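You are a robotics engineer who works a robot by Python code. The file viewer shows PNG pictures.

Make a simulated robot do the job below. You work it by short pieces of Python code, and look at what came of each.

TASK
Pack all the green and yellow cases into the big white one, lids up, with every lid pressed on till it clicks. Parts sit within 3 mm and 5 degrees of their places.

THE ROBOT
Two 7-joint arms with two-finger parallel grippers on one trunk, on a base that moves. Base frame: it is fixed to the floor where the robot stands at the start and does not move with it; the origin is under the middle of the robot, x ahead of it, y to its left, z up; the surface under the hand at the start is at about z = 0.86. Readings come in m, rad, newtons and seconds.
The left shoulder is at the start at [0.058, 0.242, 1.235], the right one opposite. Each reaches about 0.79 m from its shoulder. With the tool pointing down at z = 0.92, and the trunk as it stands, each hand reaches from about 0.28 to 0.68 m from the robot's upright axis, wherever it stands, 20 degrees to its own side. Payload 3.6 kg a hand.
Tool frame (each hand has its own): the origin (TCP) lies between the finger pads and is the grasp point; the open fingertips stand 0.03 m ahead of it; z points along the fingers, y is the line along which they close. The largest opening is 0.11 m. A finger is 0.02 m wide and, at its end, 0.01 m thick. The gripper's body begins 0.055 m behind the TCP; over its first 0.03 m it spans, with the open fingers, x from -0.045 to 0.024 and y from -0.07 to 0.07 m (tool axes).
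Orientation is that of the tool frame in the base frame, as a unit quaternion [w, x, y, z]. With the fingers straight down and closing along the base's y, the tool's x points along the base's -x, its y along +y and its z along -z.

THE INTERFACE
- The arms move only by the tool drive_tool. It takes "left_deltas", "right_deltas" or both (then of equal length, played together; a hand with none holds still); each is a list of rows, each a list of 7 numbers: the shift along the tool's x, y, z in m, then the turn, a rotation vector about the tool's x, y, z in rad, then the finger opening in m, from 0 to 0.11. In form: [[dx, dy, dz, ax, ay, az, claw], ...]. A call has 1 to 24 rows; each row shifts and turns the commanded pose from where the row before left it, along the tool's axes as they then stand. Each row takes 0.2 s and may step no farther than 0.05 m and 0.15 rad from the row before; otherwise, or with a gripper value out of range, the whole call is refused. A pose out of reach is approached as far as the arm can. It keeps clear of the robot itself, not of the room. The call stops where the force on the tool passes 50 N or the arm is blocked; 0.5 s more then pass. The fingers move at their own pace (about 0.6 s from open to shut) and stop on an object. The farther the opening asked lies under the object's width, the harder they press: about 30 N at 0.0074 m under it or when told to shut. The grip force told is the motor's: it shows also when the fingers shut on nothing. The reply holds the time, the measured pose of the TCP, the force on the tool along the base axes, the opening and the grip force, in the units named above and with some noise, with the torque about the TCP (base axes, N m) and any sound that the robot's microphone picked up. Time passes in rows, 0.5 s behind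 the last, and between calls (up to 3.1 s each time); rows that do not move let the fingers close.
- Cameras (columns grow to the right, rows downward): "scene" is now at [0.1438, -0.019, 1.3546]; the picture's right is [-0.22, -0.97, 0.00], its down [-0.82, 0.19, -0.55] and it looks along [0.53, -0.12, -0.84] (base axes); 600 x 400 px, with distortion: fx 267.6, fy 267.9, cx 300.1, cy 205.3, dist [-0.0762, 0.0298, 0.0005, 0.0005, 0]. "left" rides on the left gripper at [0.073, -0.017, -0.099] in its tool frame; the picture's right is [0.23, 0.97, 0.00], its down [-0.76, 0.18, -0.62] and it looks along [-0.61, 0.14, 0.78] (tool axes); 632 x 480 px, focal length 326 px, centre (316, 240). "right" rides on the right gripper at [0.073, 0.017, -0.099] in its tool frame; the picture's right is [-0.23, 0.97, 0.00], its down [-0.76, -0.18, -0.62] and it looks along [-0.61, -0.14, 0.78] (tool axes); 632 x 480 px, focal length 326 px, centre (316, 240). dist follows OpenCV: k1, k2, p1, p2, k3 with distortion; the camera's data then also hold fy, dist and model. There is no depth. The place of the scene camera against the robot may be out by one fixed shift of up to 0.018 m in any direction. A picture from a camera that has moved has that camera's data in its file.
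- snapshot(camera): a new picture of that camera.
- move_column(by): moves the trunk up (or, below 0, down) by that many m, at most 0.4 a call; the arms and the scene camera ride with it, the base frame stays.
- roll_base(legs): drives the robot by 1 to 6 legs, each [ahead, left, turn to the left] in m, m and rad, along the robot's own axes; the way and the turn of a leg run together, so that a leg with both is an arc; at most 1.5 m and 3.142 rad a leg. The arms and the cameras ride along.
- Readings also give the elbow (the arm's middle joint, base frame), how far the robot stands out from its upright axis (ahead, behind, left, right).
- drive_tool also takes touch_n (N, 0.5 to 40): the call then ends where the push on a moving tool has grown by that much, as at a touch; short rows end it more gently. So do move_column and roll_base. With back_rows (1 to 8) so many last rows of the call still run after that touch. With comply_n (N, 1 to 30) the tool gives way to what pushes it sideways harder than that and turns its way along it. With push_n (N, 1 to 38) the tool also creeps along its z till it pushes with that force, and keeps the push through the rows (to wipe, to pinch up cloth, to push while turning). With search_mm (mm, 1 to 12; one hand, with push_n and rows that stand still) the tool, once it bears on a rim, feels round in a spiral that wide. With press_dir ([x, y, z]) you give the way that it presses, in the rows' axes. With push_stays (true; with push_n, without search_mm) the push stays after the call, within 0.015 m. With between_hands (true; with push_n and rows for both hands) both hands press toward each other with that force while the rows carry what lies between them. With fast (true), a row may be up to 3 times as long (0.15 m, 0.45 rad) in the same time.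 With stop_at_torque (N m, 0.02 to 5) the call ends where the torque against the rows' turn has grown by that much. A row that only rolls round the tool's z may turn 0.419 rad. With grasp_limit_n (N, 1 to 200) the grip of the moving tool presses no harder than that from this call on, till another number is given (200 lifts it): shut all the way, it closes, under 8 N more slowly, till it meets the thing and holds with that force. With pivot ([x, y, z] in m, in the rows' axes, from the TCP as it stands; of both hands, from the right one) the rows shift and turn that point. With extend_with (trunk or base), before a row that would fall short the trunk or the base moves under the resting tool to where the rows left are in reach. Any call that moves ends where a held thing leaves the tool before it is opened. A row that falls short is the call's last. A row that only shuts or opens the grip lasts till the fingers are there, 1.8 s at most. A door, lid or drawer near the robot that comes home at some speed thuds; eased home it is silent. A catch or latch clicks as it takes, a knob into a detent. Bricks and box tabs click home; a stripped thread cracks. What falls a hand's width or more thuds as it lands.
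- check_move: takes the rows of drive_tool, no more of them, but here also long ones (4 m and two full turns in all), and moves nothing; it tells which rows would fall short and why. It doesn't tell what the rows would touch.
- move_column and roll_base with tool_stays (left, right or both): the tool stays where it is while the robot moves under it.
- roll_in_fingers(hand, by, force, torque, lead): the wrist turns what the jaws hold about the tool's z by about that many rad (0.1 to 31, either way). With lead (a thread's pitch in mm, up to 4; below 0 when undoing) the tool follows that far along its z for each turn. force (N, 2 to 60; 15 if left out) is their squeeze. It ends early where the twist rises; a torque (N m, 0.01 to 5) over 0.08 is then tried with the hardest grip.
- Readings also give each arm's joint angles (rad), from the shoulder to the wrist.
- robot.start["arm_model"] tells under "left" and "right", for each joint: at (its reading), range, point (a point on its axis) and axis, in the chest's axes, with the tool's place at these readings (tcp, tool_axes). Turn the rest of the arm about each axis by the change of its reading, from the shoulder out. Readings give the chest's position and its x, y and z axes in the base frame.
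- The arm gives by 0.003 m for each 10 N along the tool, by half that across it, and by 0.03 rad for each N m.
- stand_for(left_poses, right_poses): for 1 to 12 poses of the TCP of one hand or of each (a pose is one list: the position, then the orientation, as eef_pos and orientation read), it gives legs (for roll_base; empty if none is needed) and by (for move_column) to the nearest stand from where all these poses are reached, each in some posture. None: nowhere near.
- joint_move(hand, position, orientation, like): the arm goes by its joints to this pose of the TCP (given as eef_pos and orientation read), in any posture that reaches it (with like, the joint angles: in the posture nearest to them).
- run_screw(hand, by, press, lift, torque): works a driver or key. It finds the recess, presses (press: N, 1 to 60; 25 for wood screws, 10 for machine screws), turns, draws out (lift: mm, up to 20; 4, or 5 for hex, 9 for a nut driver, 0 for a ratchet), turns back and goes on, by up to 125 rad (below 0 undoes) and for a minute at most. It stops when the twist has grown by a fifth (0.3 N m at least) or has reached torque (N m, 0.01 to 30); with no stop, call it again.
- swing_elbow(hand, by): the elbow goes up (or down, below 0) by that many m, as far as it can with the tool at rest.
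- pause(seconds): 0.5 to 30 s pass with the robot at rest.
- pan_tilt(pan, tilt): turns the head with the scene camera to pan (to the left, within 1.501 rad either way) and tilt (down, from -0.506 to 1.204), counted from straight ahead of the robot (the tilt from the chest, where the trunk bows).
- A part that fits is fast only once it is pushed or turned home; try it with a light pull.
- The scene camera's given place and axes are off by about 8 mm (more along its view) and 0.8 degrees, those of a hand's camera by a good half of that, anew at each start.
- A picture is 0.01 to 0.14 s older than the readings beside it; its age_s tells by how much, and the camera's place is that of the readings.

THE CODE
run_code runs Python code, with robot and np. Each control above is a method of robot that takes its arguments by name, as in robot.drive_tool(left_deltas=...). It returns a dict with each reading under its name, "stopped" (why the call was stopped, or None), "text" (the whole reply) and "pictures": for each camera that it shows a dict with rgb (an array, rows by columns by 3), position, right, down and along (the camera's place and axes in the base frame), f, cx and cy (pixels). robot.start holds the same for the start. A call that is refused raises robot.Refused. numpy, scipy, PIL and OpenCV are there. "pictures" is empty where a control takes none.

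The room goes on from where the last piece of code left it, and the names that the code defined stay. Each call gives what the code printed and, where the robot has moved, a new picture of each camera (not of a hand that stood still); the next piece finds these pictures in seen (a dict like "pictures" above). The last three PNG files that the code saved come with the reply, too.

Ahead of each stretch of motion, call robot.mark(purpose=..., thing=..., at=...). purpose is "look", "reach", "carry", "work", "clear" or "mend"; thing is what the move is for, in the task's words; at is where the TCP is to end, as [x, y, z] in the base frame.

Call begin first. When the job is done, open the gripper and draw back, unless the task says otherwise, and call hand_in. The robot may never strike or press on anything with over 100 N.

Request:
begin()

```text
The code runs in /workdir/runs/start0.
t: 0.0
left_eef_pos: [0.3145, 0.15, 1.2099]
left_orientation: [-0.001, -0.002, 1.0, -0.001]
left_contact_force: [0.2, -0.8, -0.3]
left_wrist_torque: [0.0, -0.01, -0.01]
left_opening: 0.11
left_finger_force: 0.3
left_joint angles: [2.122, 0.747, -1.426, 2.224, -1.761, 2.119, -2.327]
left_elbow: [0.2818, 0.4301, 1.3462]
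right_eef_pos: [0.3315, -0.1033, 1.2161]
right_orientation: [-0.001, 0.0, 1.0, 0.0]
right_contact_force: [0.0, -0.1, 0.3]
right_wrist_torque: [0.01, 0.03, 0.0]
right_opening: 0.1099
right_finger_force: 0.1
right_joint angles: [2.075, 0.571, -1.395, 2.094, -1.82, 2.142, -2.292]
right_elbow: [0.3122, -0.3861, 1.3468]
trunk travel left (down, up): [-0.35, 0.413]
robot x, y, heading: [-0.0023, 0.0007, 0.002]
stands out: [0.398, 0.278, 0.498, 0.45]
chest position: [0.0389, 0.0004, 1.2364]
chest axes: [[0.9943, 0.0, -0.1068], [0.0, 1.0, 0.0], [0.1068, 0.0, 0.9943]]
head pan, tilt: [-0.223, 0.99]
at 0 s; pictures: scene, right, left
```

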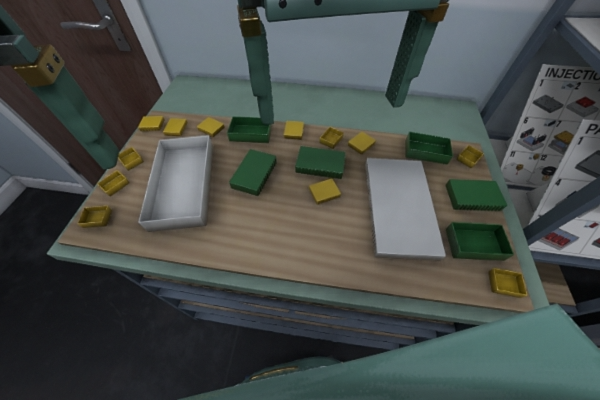

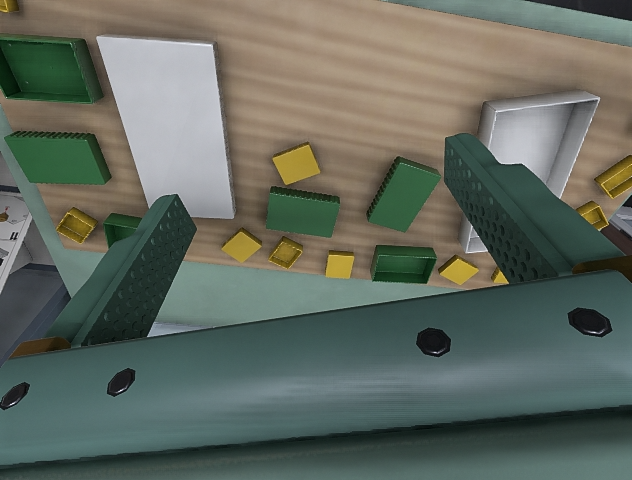

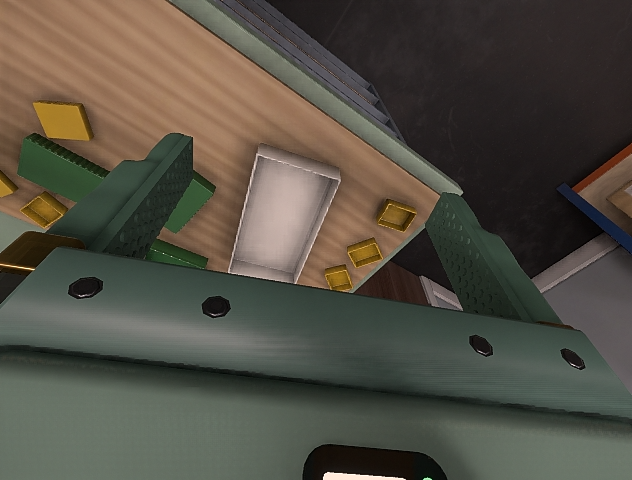

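```python
import cv2, numpy as np
from PIL import Image
S=robot.start
print(S.keys())
for k,p in S['pictures'].items():
    print(k,{a:b for a,b in p.items() if a!='rgb'})
print(S['arm_model'])
def save(name,img,s=1):
    if s!=1: img=cv2.resize(img,None,fx=s,fy=s,interpolation=cv2.INTER_CUBIC)
    Image.fromarray(img).save(name)
im=S['pictures']['scene']['rgb']
save('a.png',im[90:260,60:320],5)
save('b.png',im[100:310,280:550],5)
save('c.png',S['pictures']['right']['rgb'][0:320],2.4)
```

```text
dict_keys(['stopped', 'text', 't', 'left_eef_pos', 'left_orientation', 'left_contact_force', 'left_wrist_torque', 'left_opening', 'left_finger_force', 'left_joint angles', 'left_elbow', 'right_eef_pos', 'right_orientation', 'right_contact_force', 'right_wrist_torque', 'right_opening', 'right_finger_force', 'right_joint angles', 'right_elbow', 'trunk travel left (down, up)', 'robot x, y, heading', 'stands out', 'chest position', 'chest axes', 'head pan, tilt', 'pictures', 'arm_model'])
scene {'position': array([ 0.1438, -0.019 ,  1.3546]), 'right': array([-2.223e-01, -9.750e-01,  1.000e-04]), 'down': array([-0.8151,  0.1858, -0.5487]), 'along': array([ 0.5349, -0.1221, -0.836 ]), 'f': 267.6, 'cx': 300.1, 'cy': 205.3, 'fy': 267.9, 'dist': array([-0.0762,  0.0298,  0.0005,  0.0005,  0.    ]), 'model': 'radial', 'age_s': 0.043}
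right {'position': array([ 0.2601, -0.0863,  1.3143]), 'right': array([ 2.280e-01,  9.737e-01, -1.000e-04]), 'down': array([ 0.7623, -0.1784,  0.6221]), 'along': array([ 0.6058, -0.1419, -0.7829]), 'f': 325.6, 'cx': 316.0, 'cy': 240.0, 'age_s': 0.039}
left {'position': array([0.242 , 0.1324, 1.3079]), 'right': array([-2.308e-01,  9.730e-01,  1.000e-04]), 'down': array([0.7623, 0.1808, 0.6214]), 'along': array([ 0.6047,  0.1436, -0.7834]), 'f': 325.6, 'cx': 316.0, 'cy': 240.0, 'age_s': 0.019}
{'left': {'at': [2.12267, 0.74718, -1.42541, 2.22407, -1.76086, 2.119, -2.326], 'range': [[-1.15192, 2.96706], [-0.40143, 2.56563], [-2.56563, 2.56563], [0.03491, 2.51327], [-2.86234, 2.86234], [-2.86234, 2.86234], [-3.00197, 3.00197]], 'point': [[0.0194, 0.1736, 0.0002], [0.0194, 0.2417, 0.0002], [0.0779, 0.3053, 0.0363], [0.2287, 0.4325, 0.1342], [0.2533, 0.3442, 0.1648], [0.2562, 0.1504, 0.1931], [0.262, 0.1504, 0.1384]], 'axis': [[0.0, -1.0, 0.0], [-0.5247, 0.0, 0.8513], [-0.6245, -0.6796, -0.385], [0.603, -0.1062, -0.7907], [-0.0146, 0.9895, -0.1441], [0.5723, 0.596, 0.5633], [-0.1059, 0.0012, 0.9944]], 'slides': [False, False, False, False, False, False, False], 'tcp': [0.2763, 0.1502, 0.0041], 'tool_axes': [[-0.9944, -0.003, -0.1059], [-0.0029, 1.0, -0.0015], [0.1059, -0.0012, -0.9944]]}, 'right': {'at': [2.07485, 0.57055, -1.39504, 2.09387, -1.8209, 2.14169, -2.29092], 'range': [[-1.15192, 2.96706], [-0.40143, 2.56563], [-2.56563, 2.56563], [0.03491, 2.51327], [-2.86234, 2.86234], [-2.86234, 2.86234], [-3.00197, 3.00197]], 'point': [[0.0194, -0.1737, 0.0002], [0.0194, -0.2417, 0.0002], [0.0884, -0.2923, 0.0383], [0.2604, -0.3861, 0.1391], [0.2811, -0.2966, 0.1694], [0.2736, -0.1032, 0.1991], [0.2795, -0.1032, 0.1444]], 'axis': [[0.0, -1.0, 0.0], [0.4834, 0.0, -0.8754], [0.7368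, -0.54, 0.4068], [-0.5586, -0.1471, 0.8163], [-0.038, 0.9876, 0.152], [-0.5945, 0.5707, -0.5665], [0.1063, 0.0001, -0.9943]], 'slides': [False, False, False, False, False, False, False], 'tcp': [0.2938, -0.1032, 0.0102], 'tool_axes': [[-0.9943, -0.0005, -0.1063], [-0.0005, 1.0, 0.0001], [0.1063, 0.0001, -0.9943]]}}
at 0 s; pictures: a.png, b.png, c.png
```

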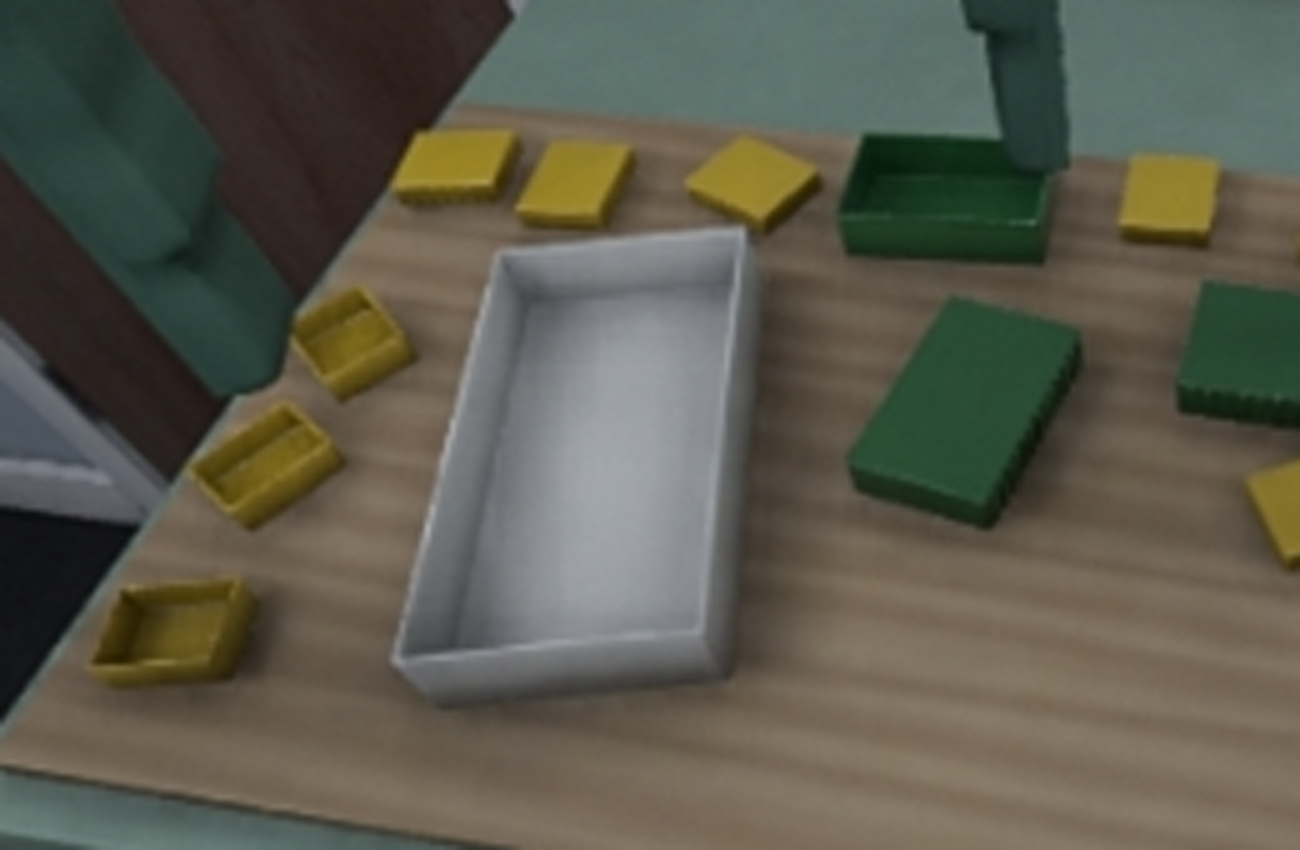

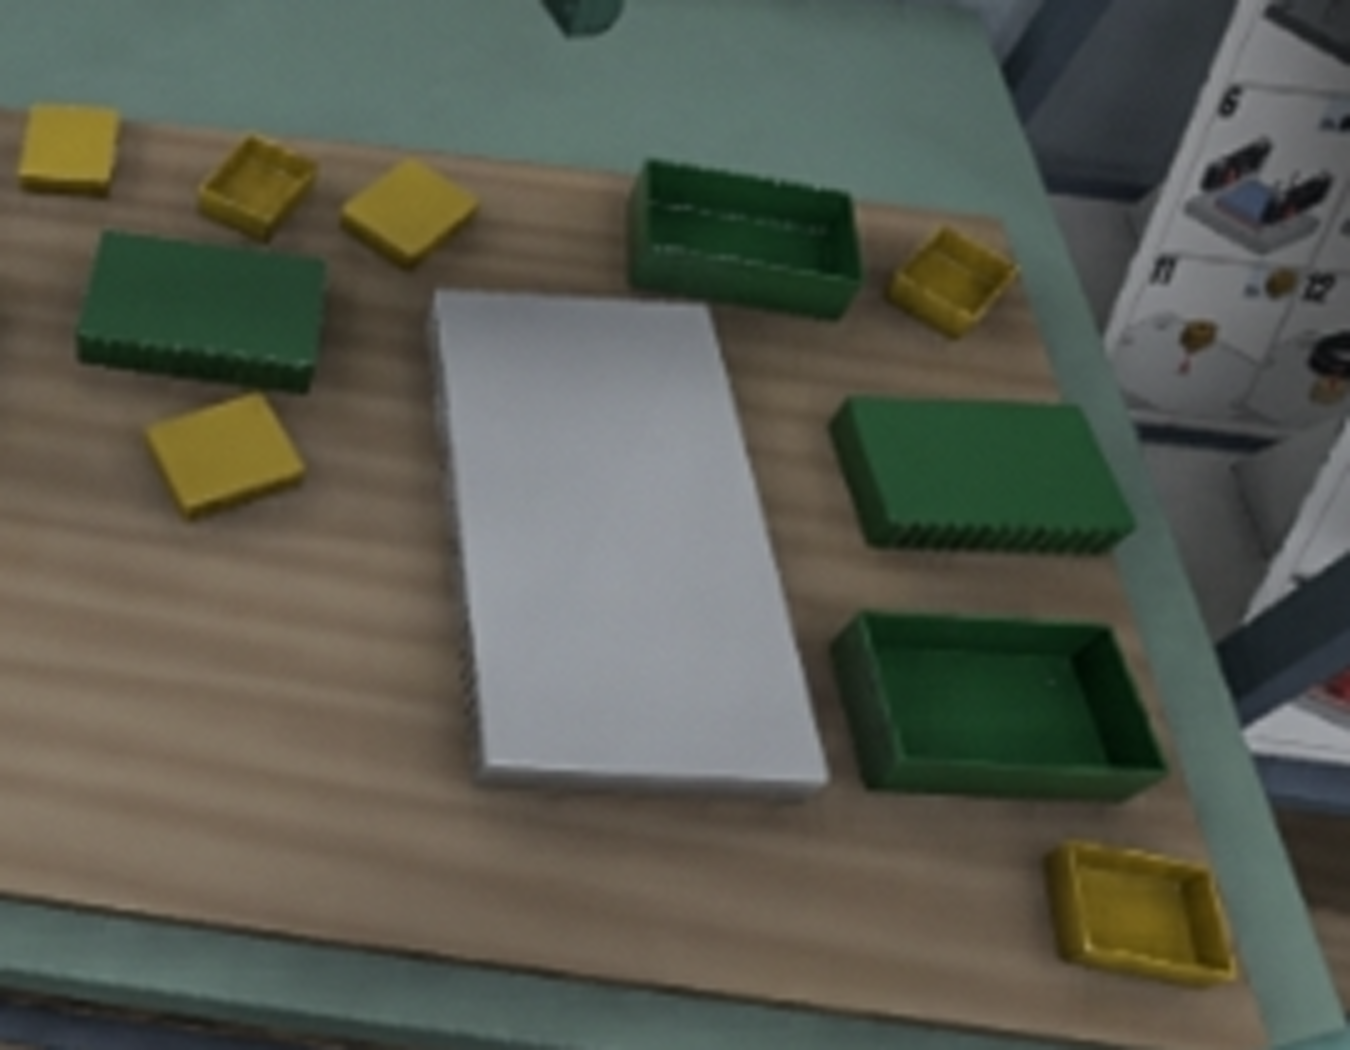

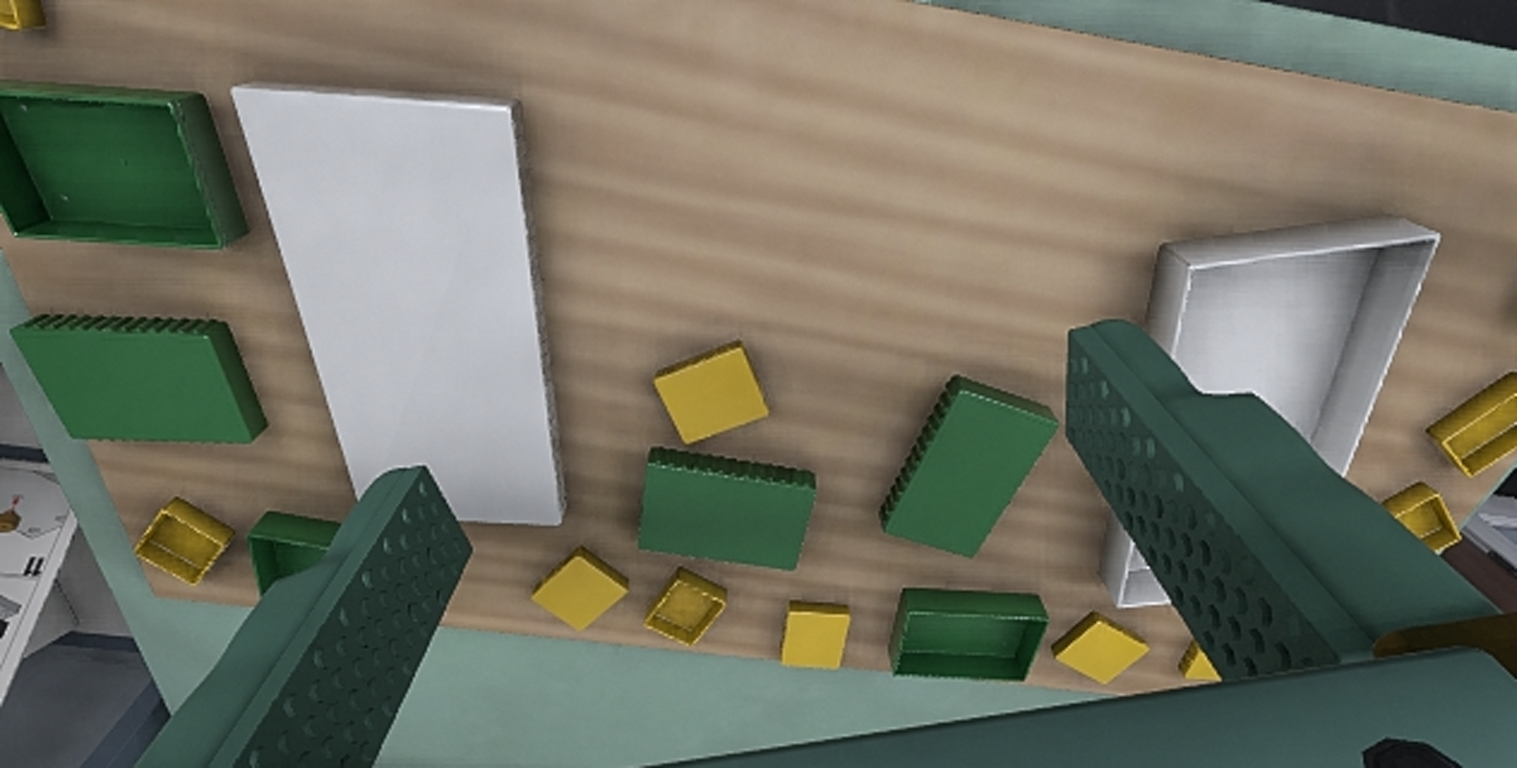

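```python
from scipy.spatial.transform import Rotation as Rot
from scipy.optimize import least_squares
import time
def avgsnap(cam,n=6):
    ims=[];ps=[]
    for i in range(n):
        r=robot.snapshot(camera=cam)
        p=r['pictures'][cam]; ims.append(p['rgb'].astype(float)); ps.append(p)
    q=dict(ps[-1]); q['rgb']=np.clip(np.mean(ims,0)+.5,0,255).astype(np.uint8)
    q['r']=r
    print(cam,'std',np.std(ims,0).mean(), np.std([p['position'] for p in ps],0))
    return q
t0=time.time()
P0={c:avgsnap(c) for c in ['scene','right','left']}
print(time.time()-t0)
print(P0['left']['r']['text'])
print(P0['left']['r'].keys())
```

```text
scene std 0.6632045854067505 [0.00000000e+00 0.00000000e+00 2.22044605e-16]
right std 5.562236492029656 [0. 0. 0.]
left std 3.3504086998002975 [0. 0. 0.]
15.92385482788086
taken
dict_keys(['stopped', 'text', 'taken', 'pictures'])
at 0 s; pictures: none, as the robot has not moved
```

```python
def camR(p): 
    R=np.array([p['right'],p['down'],p['along']],float).T
    u,s,vt=np.linalg.svd(R); return u@vt
def proj(p,X):
    X=np.asarray(X,float); sh=X.shape[:-1]
    c=(X.reshape(-1,3)-p['position'])@camR(p)
    x=c[:,0]/c[:,2]; y=c[:,1]/c[:,2]
    if 'dist' in p and p['dist'] is not None:
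        k1,k2,p1,p2,k3=p['dist']; r2=x*x+y*y; k=1+k1*r2+k2*r2*r2+k3*r2**3
        x,y=x*k+2*p1*x*y+p2*(r2+2*x*x), y*k+p1*(r2+2*y*y)+2*p2*x*y
    return np.stack([p['f']*x+p['cx'],p.get('fy',p['f'])*y+p['cy']],-1).reshape(sh+(2,))
def ray(p,uv):
    uv=np.asarray(uv,float).reshape(-1,2)
    K=np.array([[p['f'],0,p['cx']],[0,p.get('fy',p['f']),p['cy']],[0,0,1]])
    n=cv2.undistortPointsIter(uv[:,None,:],K,np.array(p.get('dist',np.zeros(5)),float),None,None,(3,50,1e-9))[:,0]
    d=np.c_[n,np.ones(len(n))]@camR(p).T
    return d/np.linalg.norm(d,axis=1)[:,None]
def onz(p,uv,z):
    d=ray(p,uv); t=(z-p['position'][2])/d[:,2]
    return p['position']+d*t[:,None]
def topdown(p,z,x0,x1,y0,y1,res=0.0007,grid=0.05):
    xs=np.arange(x1,x0,-res); ys=np.arange(y1,y0,-res)
    X,Y=np.meshgrid(xs,ys,indexing='ij')
    uv=proj(p,np.stack([X,Y,np.full_like(X,z)],-1)).astype(np.float32)
    im=cv2.remap(p['rgb'],uv[...,0],uv[...,1],cv2.INTER_CUBIC)
    if grid:
        ov=im.copy()
        for x in np.arange(np.ceil(x0/grid)*grid,x1,grid):
            r=int(round((x1-x)/res)); cv2.line(ov,(0,r),(im.shape[1],r),(255,255,255),1); cv2.putText(im,'%.2f'%x,(2,r-2),0,0.4,(255,0,0),1);cv2.putText(ov,'%.2f'%x,(2,r-2),0,0.4,(255,0,0),1)
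        for y in np.arange(np.ceil(y0/grid)*grid,y1,grid):
            c=int(round((y1-y)/res)); cv2.line(ov,(c,0),(c,im.shape[0]),(255,255,255),1); cv2.putText(im,'%.2f'%y,(c+2,12),0,0.4,(255,0,0),1);cv2.putText(ov,'%.2f'%y,(c+2,12),0,0.4,(255,0,0),1)
        im=cv2.addWeighted(im,.7,ov,.3,0)
    return im
save('a.png',topdown(P0['scene'],0.87,0.2,0.75,-0.6,0.45))
save('b.png',topdown(P0['right'],0.87,0.2,0.75,-0.6,0.45))
save('c.png',topdown(P0['left'],0.87,0.2,0.75,-0.6,0.45))
```

```text
at 0 s; pictures: a.png, b.png, c.png
```

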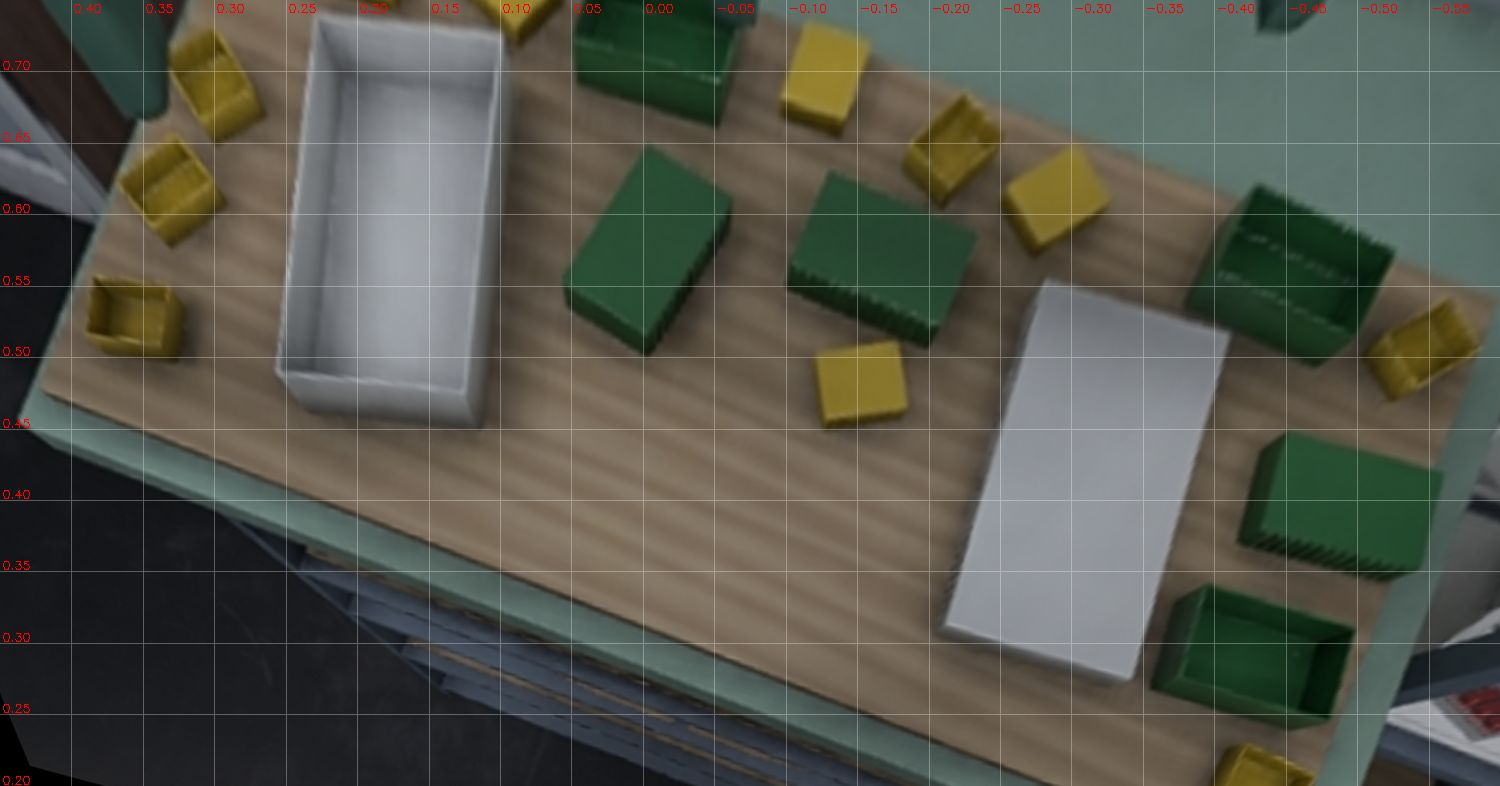

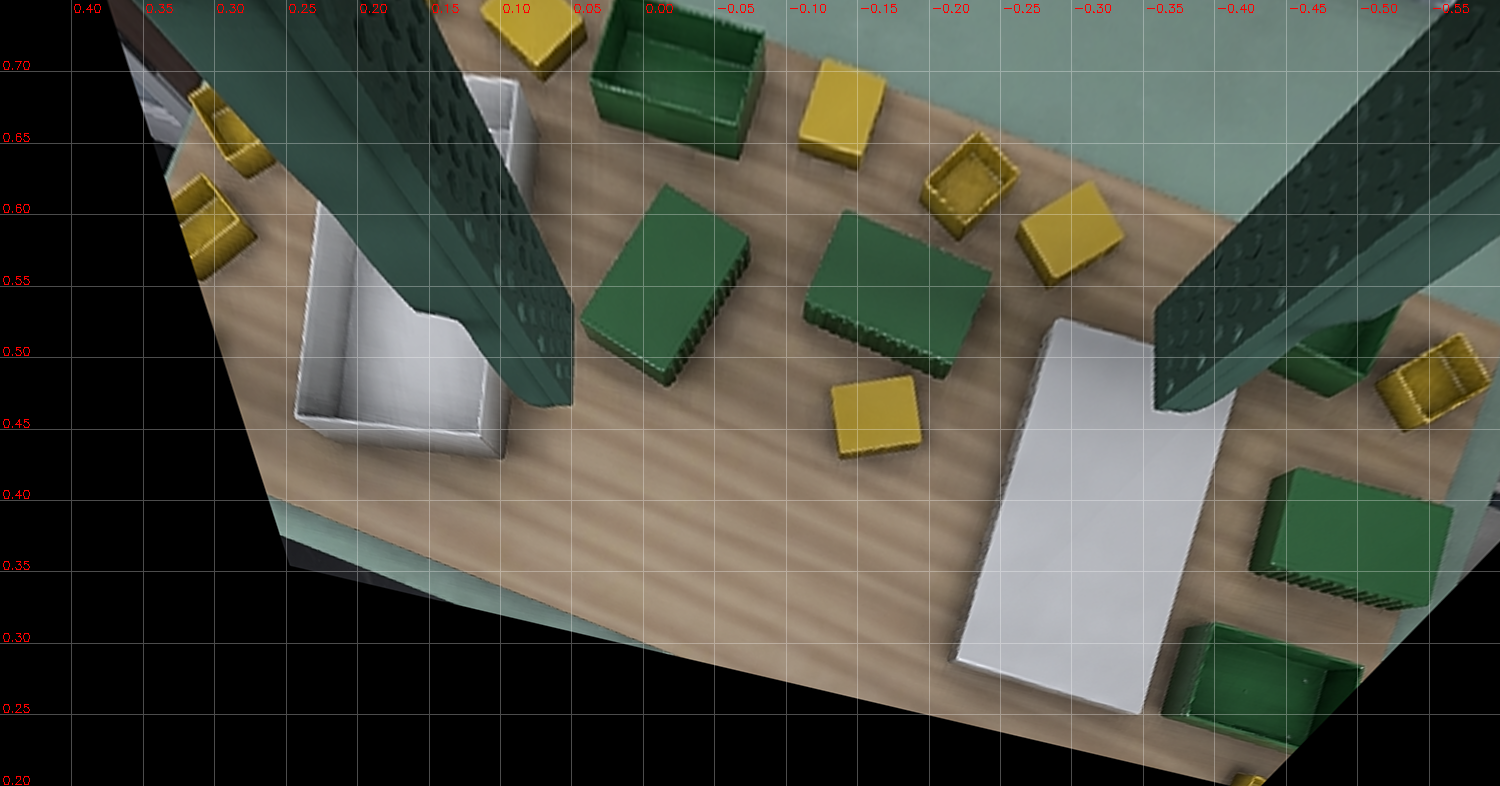

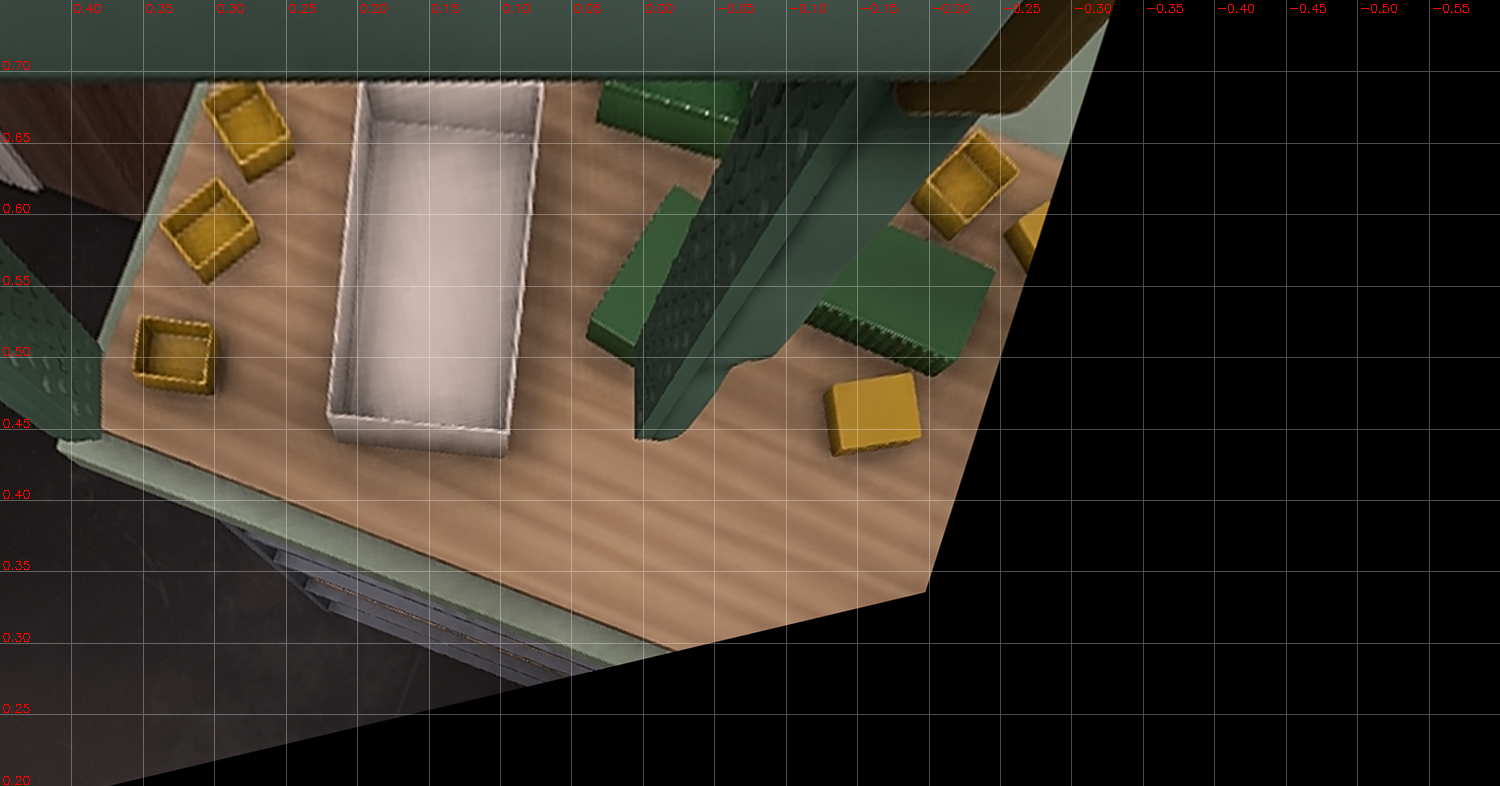

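```python
def crop(p,u0,v0,u1,v1,s,ticks=10,gain=1.0,img=None):
    im=(p['rgb'] if img is None else img)
    M=np.array([[s,0,(-u0+.5)*s-.5],[0,s,(-v0+.5)*s-.5]],float)
    o=cv2.warpAffine(im,M,(int((u1-u0)*s),int((v1-v0)*s)),flags=cv2.INTER_CUBIC)
    if gain!=1: o=np.clip(255*(o/255.)**(1/gain),0,255).astype(np.uint8)
    if ticks:
        for u in range(int(np.ceil(u0/ticks)*ticks),int(u1),ticks):
            c=int((u-u0+.5)*s); cv2.line(o,(c,0),(c,6),(255,0,0),1); cv2.putText(o,str(u),(c-10,18),0,0.35,(255,0,0),1)
        for v in range(int(np.ceil(v0/ticks)*ticks),int(v1),ticks):
            c=int((v-v0+.5)*s); cv2.line(o,(0,c),(6,c),(255,0,0),1); cv2.putText(o,str(v),(8,c+4),0,0.35,(255,0,0),1)
    return o
save('a.png',crop(P0['right'],0,0,200,200,6,gain=1.3))
save('b.png',crop(P0['right'],210,130,490,300,5,gain=1.3))
save('c.png',crop(P0['left'],215,130,430,300,6,gain=1.3))
```

```text
at 0 s; pictures: a.png, b.png, c.png
```

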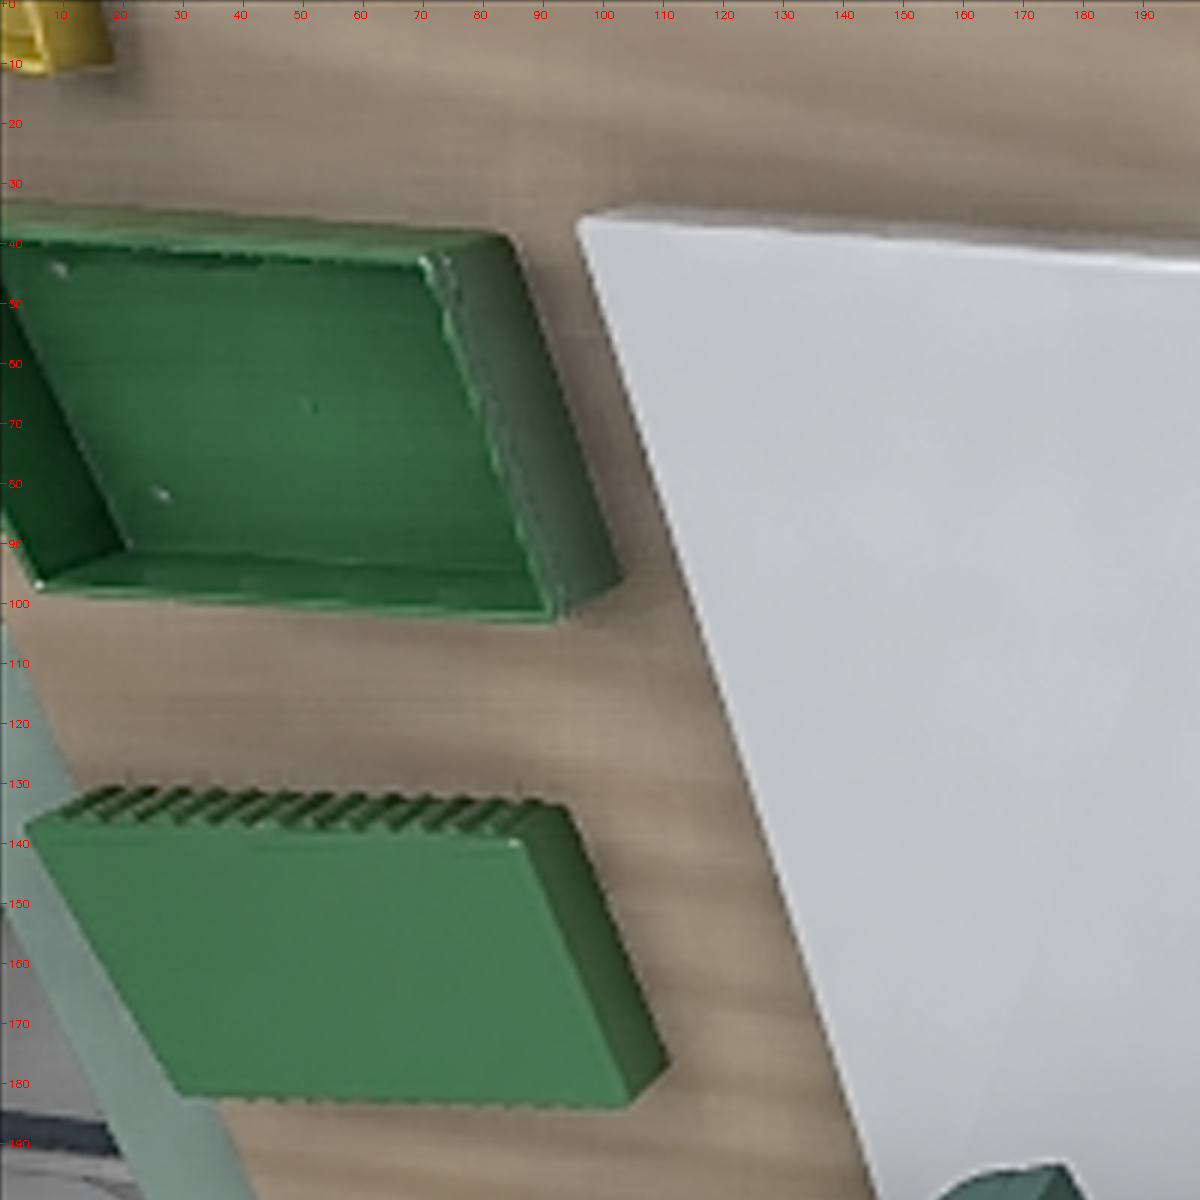

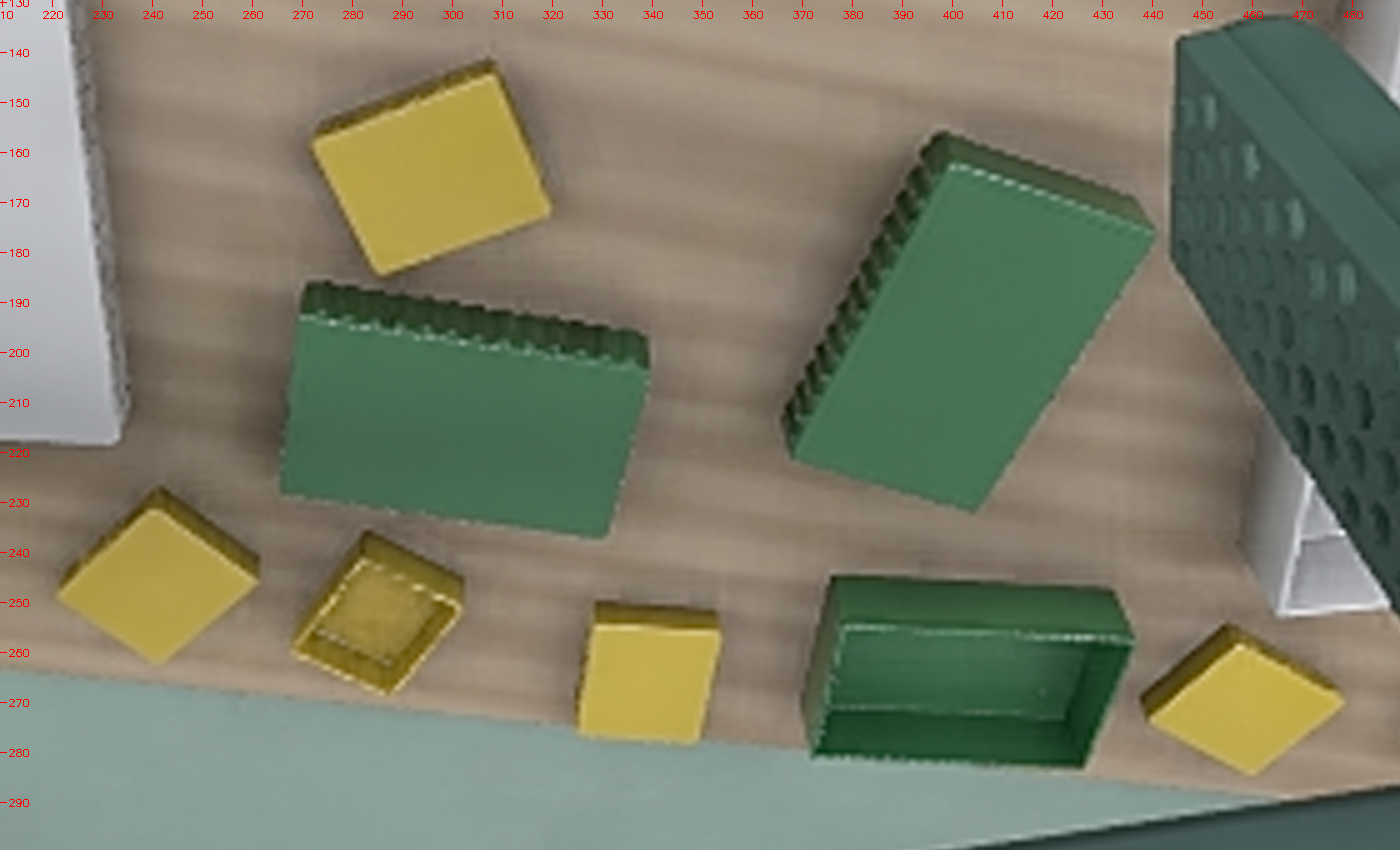

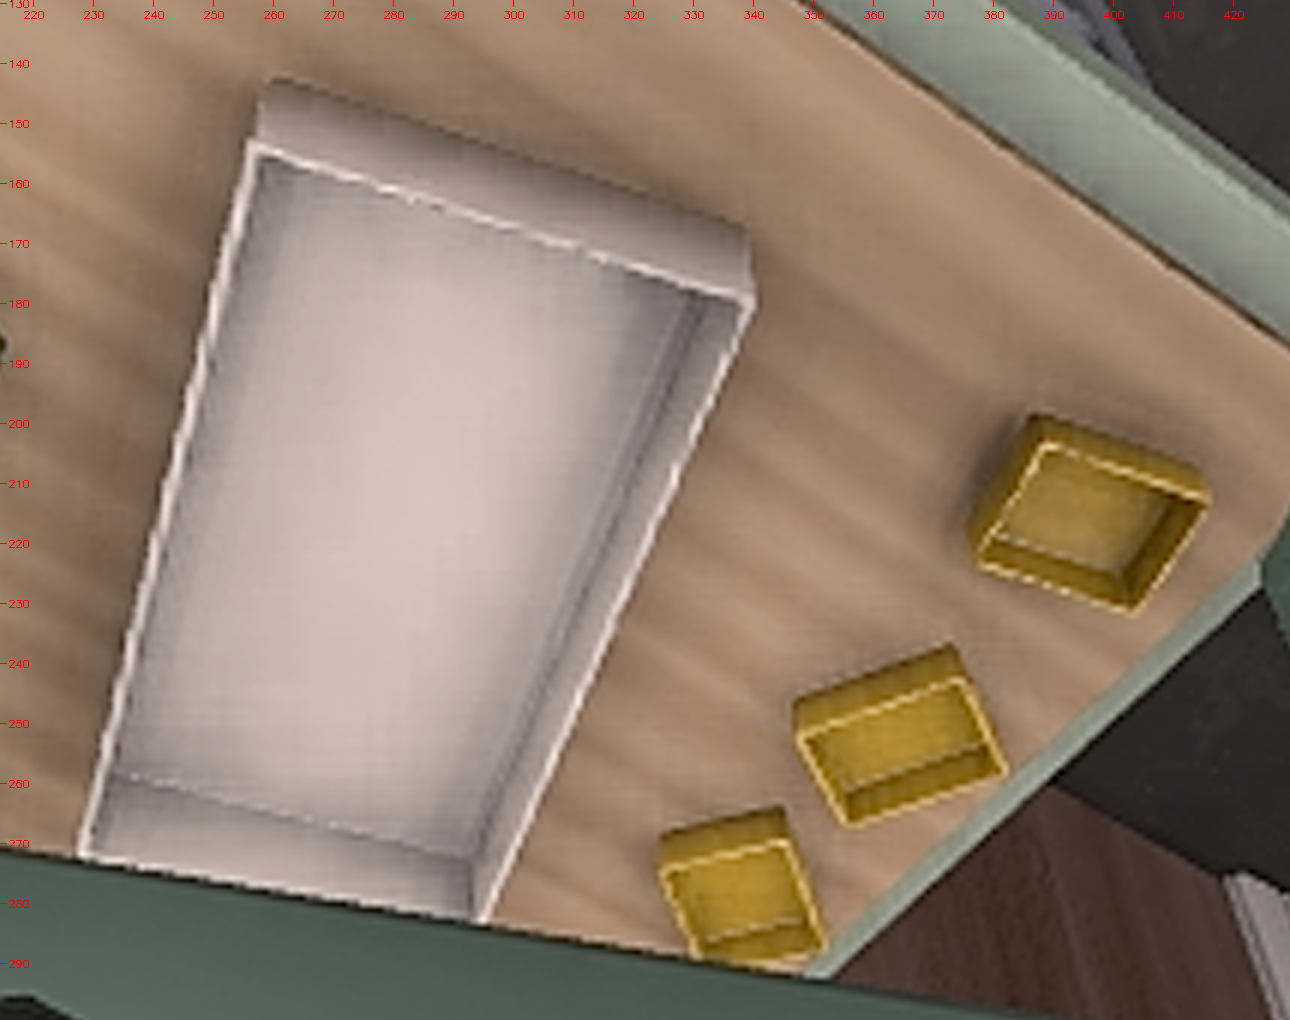

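```python
d2r=np.pi/180
DIM={'WB':[.225,.120,.045],'WL':[.235,.128,.016],'GB':[.106,.067,.033],'GL':[.112,.073,.018],'YB':[.048,.038,.02],'YL':[.054,.044,.01]}
OB={'WB':[.548,.147,-6],'WL':[.385,-.308,-17],'GB1':[.68,-.022,73],'GB2':[.52,-.46,66],'GB3':[.265,-.42,78],
'GL1':[.545,-.017,-34],'GL2':[.54,-.175,67],'GL3':[.365,-.485,77],
'YB1':[.497,.322,85],'YB2':[.583,.298,37],'YB3':[.652,.273,28],'YB4':[.614,-.225,-40],'YB5':[.478,-.543,-55],'YB6':[.18,-.43,80],
'YL1':[.458,-.16,-82],'YL2':[.583,-.295,-58],'YL3':[.667,-.137,-20],'YL4':[.73,.075,50],'YL5':[.74,.2,-10],'YL6':[.75,.27,80]}
for k in OB: OB[k][2]*=d2r
ZT=0.868
CAL={c:np.zeros(6) for c in ['scene','left','right']}
def calv(p,cam,c=None):
    c=CAL[cam] if c is None else c
    R=camR(p); R2=R@Rot.from_rotvec(c[:3]).as_matrix()
    q=dict(p); q['position']=np.asarray(p['position'])+R@c[3:6]; q['right'],q['down'],q['along']=R2.T
    return q
def corners(pose,dim,z0):
    x,y,a=pose[:3]; L,W,H=dim[:3]
    c,s=np.cos(a),np.sin(a)
    loc=np.array([[1,1],[-1,1],[-1,-1],[1,-1]])*[L/2,W/2]
    xy=loc@np.array([[c,s],[-s,c]])+[x,y]
    return np.r_[np.c_[xy,np.full(4,z0)],np.c_[xy,np.full(4,z0+H)]]
EDG=[(0,1),(1,2),(2,3),(3,0),(4,5),(5,6),(6,7),(7,4),(0,4),(1,5),(2,6),(3,7)]
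# rough scene-camera correction from lid-top corners seen in both scene and right pictures
uvR=np.array([[96.5,36.5],[213,43.5],[232,217.5],[4,137],[86,140],[104,184],[29,182],[272,158],[307,145],[319.5,172],[286,184.5],[400,163],[440.5,176],[404,232],[368,221]])
zz=np.array([.016]*3+[.018]*4+[.01]*4+[.018]*4)+ZT
XR=np.array([onz(P0['right'],u,z)[0] for u,z in zip(uvR,zz)])
def s1(u,v): return [60+u/5-.4,90+v/5-.4]
def s2(u,v): return [280+u/5-.4,100+v/5-.4]
uvS=np.array([s2(828,778),s2(483,768),s2(436,291),s2(1135,525),s2(880,522),s2(852,397),s2(1080,405),s2(305,468),s2(190,512),s2(147,430),s2(260,393),s1(985,500),s1(848,458),s1(952,297),s1(1082,328)])
def f(c): return np.r_[(proj(calv(P0['scene'],'scene',c),XR)-uvS).ravel(),c[:3]/.014*.5,c[3:]/.015*.5]
r=least_squares(f,np.zeros(6)); print(r.x, np.round(r.fun[:-6],1)); CAL['scene']=r.x
sv=calv(P0['scene'],'scene')
save('a.png',topdown(sv,ZT+.01,0.1,0.85,-0.6,0.45))
```

```text
[ 0.00193735  0.00764633  0.00137703  0.0114063   0.01623308 -0.00198113] [-0.6  0.9  0.1  0.   0.7  0.5 -0.4  0.4  1.8 -0.8 -0.8 -0.3 -0.3 -0.2
 -0.1  0.2  0.1 -1.3  0.1 -0.3 -0.4 -0.1 -0.1 -0.1  0.1  0.8  0.4 -0.2
 -0.6  0.3]
at 0 s; pictures: a.png
```

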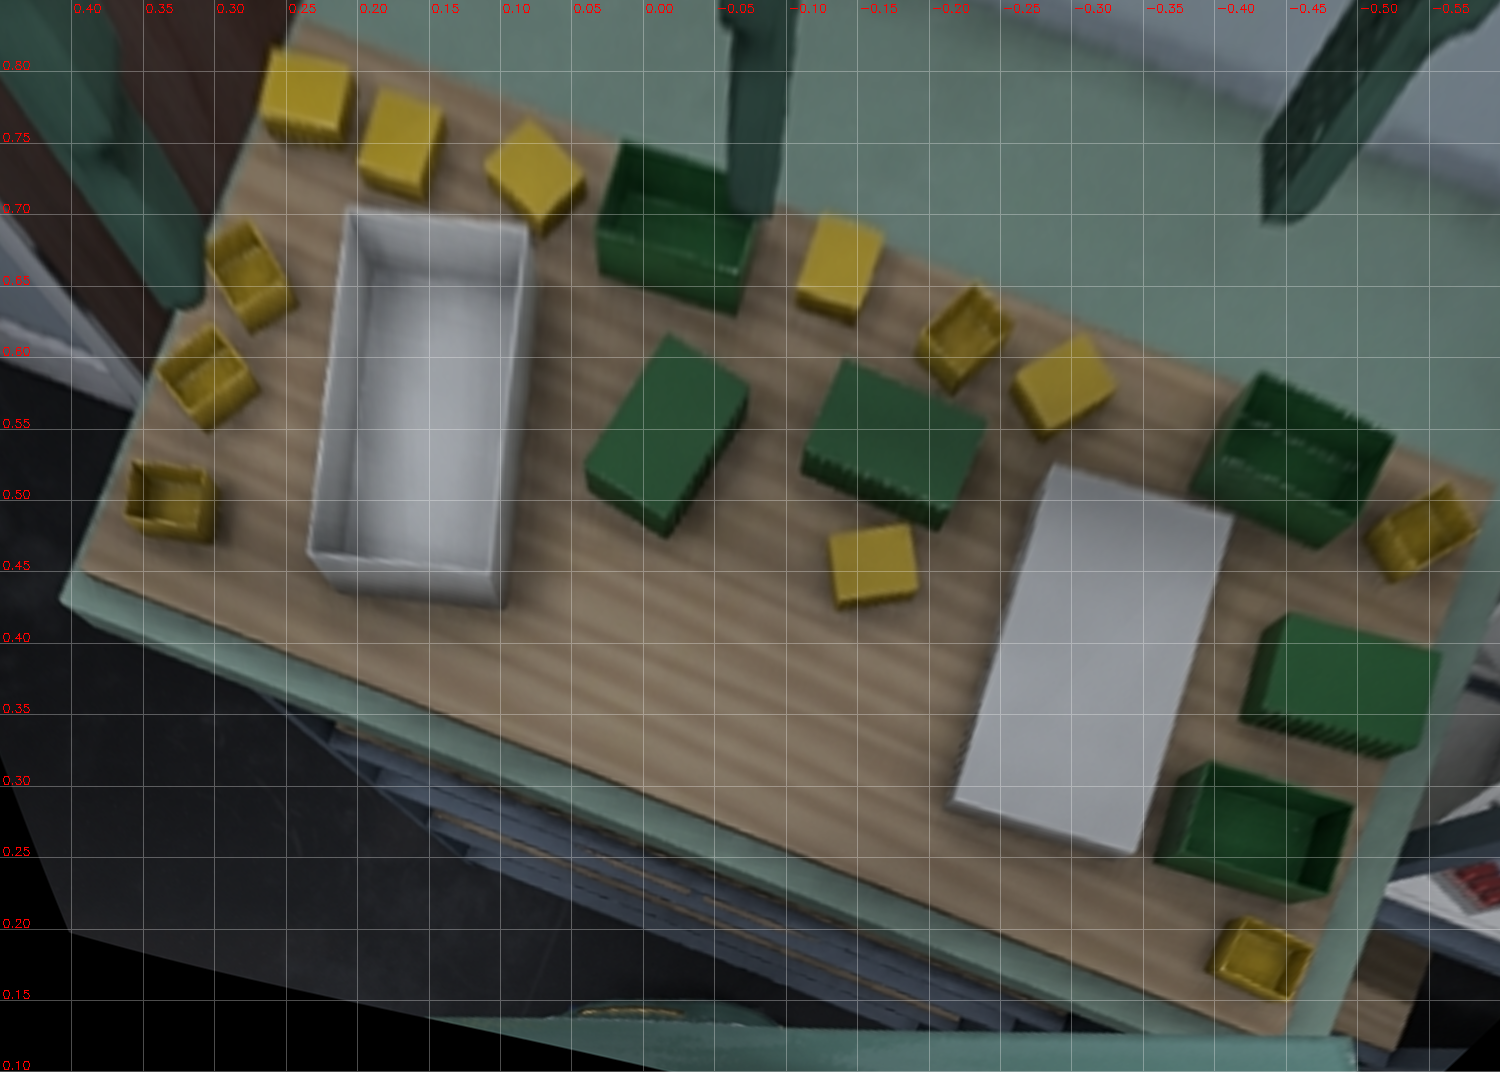

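```python
from scipy.ndimage import map_coordinates, gaussian_filter1d
from scipy.spatial import ConvexHull
from matplotlib.path import Path
```

```text
Traceback (most recent call last):
  File "code6", line 4, in <module>
    from matplotlib.path import Path
ModuleNotFoundError: No module named 'matplotlib'
at 0 s; pictures: none, as the robot has not moved
```

```python
for c,pts in {'right':[(295,163),(283,240),(300,215),(300,193),(400,250),(150,100),(530,130),(540,95),(300,60),(260,215),(250,290),(500,220),(160,250)],
 'left':[(62,120),(400,204),(50,165),(290,210),(300,160),(150,60),(355,190),(330,120),(160,190),(480,260)],
 'scene':[(325,190),(95,222),(320,160),(480,252),(400,200),(180,180),(175,224),(280,240),(320,110),(260,90)]}.items():
    print(c,[tuple(int(x) for x in P0[c]['rgb'][v,u]) for u,v in pts])
import os; print(os.cpu_count())
```

```text
right [(163, 139, 50), (74, 62, 19), (47, 82, 57), (29, 42, 23), (33, 59, 34), (180, 183, 188), (180, 183, 188), (86, 81, 75), (159, 141, 120), (68, 59, 46), (114, 138, 129), (34, 48, 43), (31, 47, 41)]
left [(170, 127, 41), (90, 64, 23), (51, 78, 48), (203, 182, 174), (111, 95, 86), (159, 121, 93), (127, 97, 74), (152, 115, 90), (30, 38, 30), (43, 54, 44)]
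scene [(135, 117, 43), (111, 95, 45), (38, 69, 47), (25, 55, 31), (144, 149, 154), (161, 165, 171), (91, 91, 91), (130, 117, 99), (95, 118, 110), (38, 59, 53)]
2
at 0 s; pictures: none, as the robot has not moved
```

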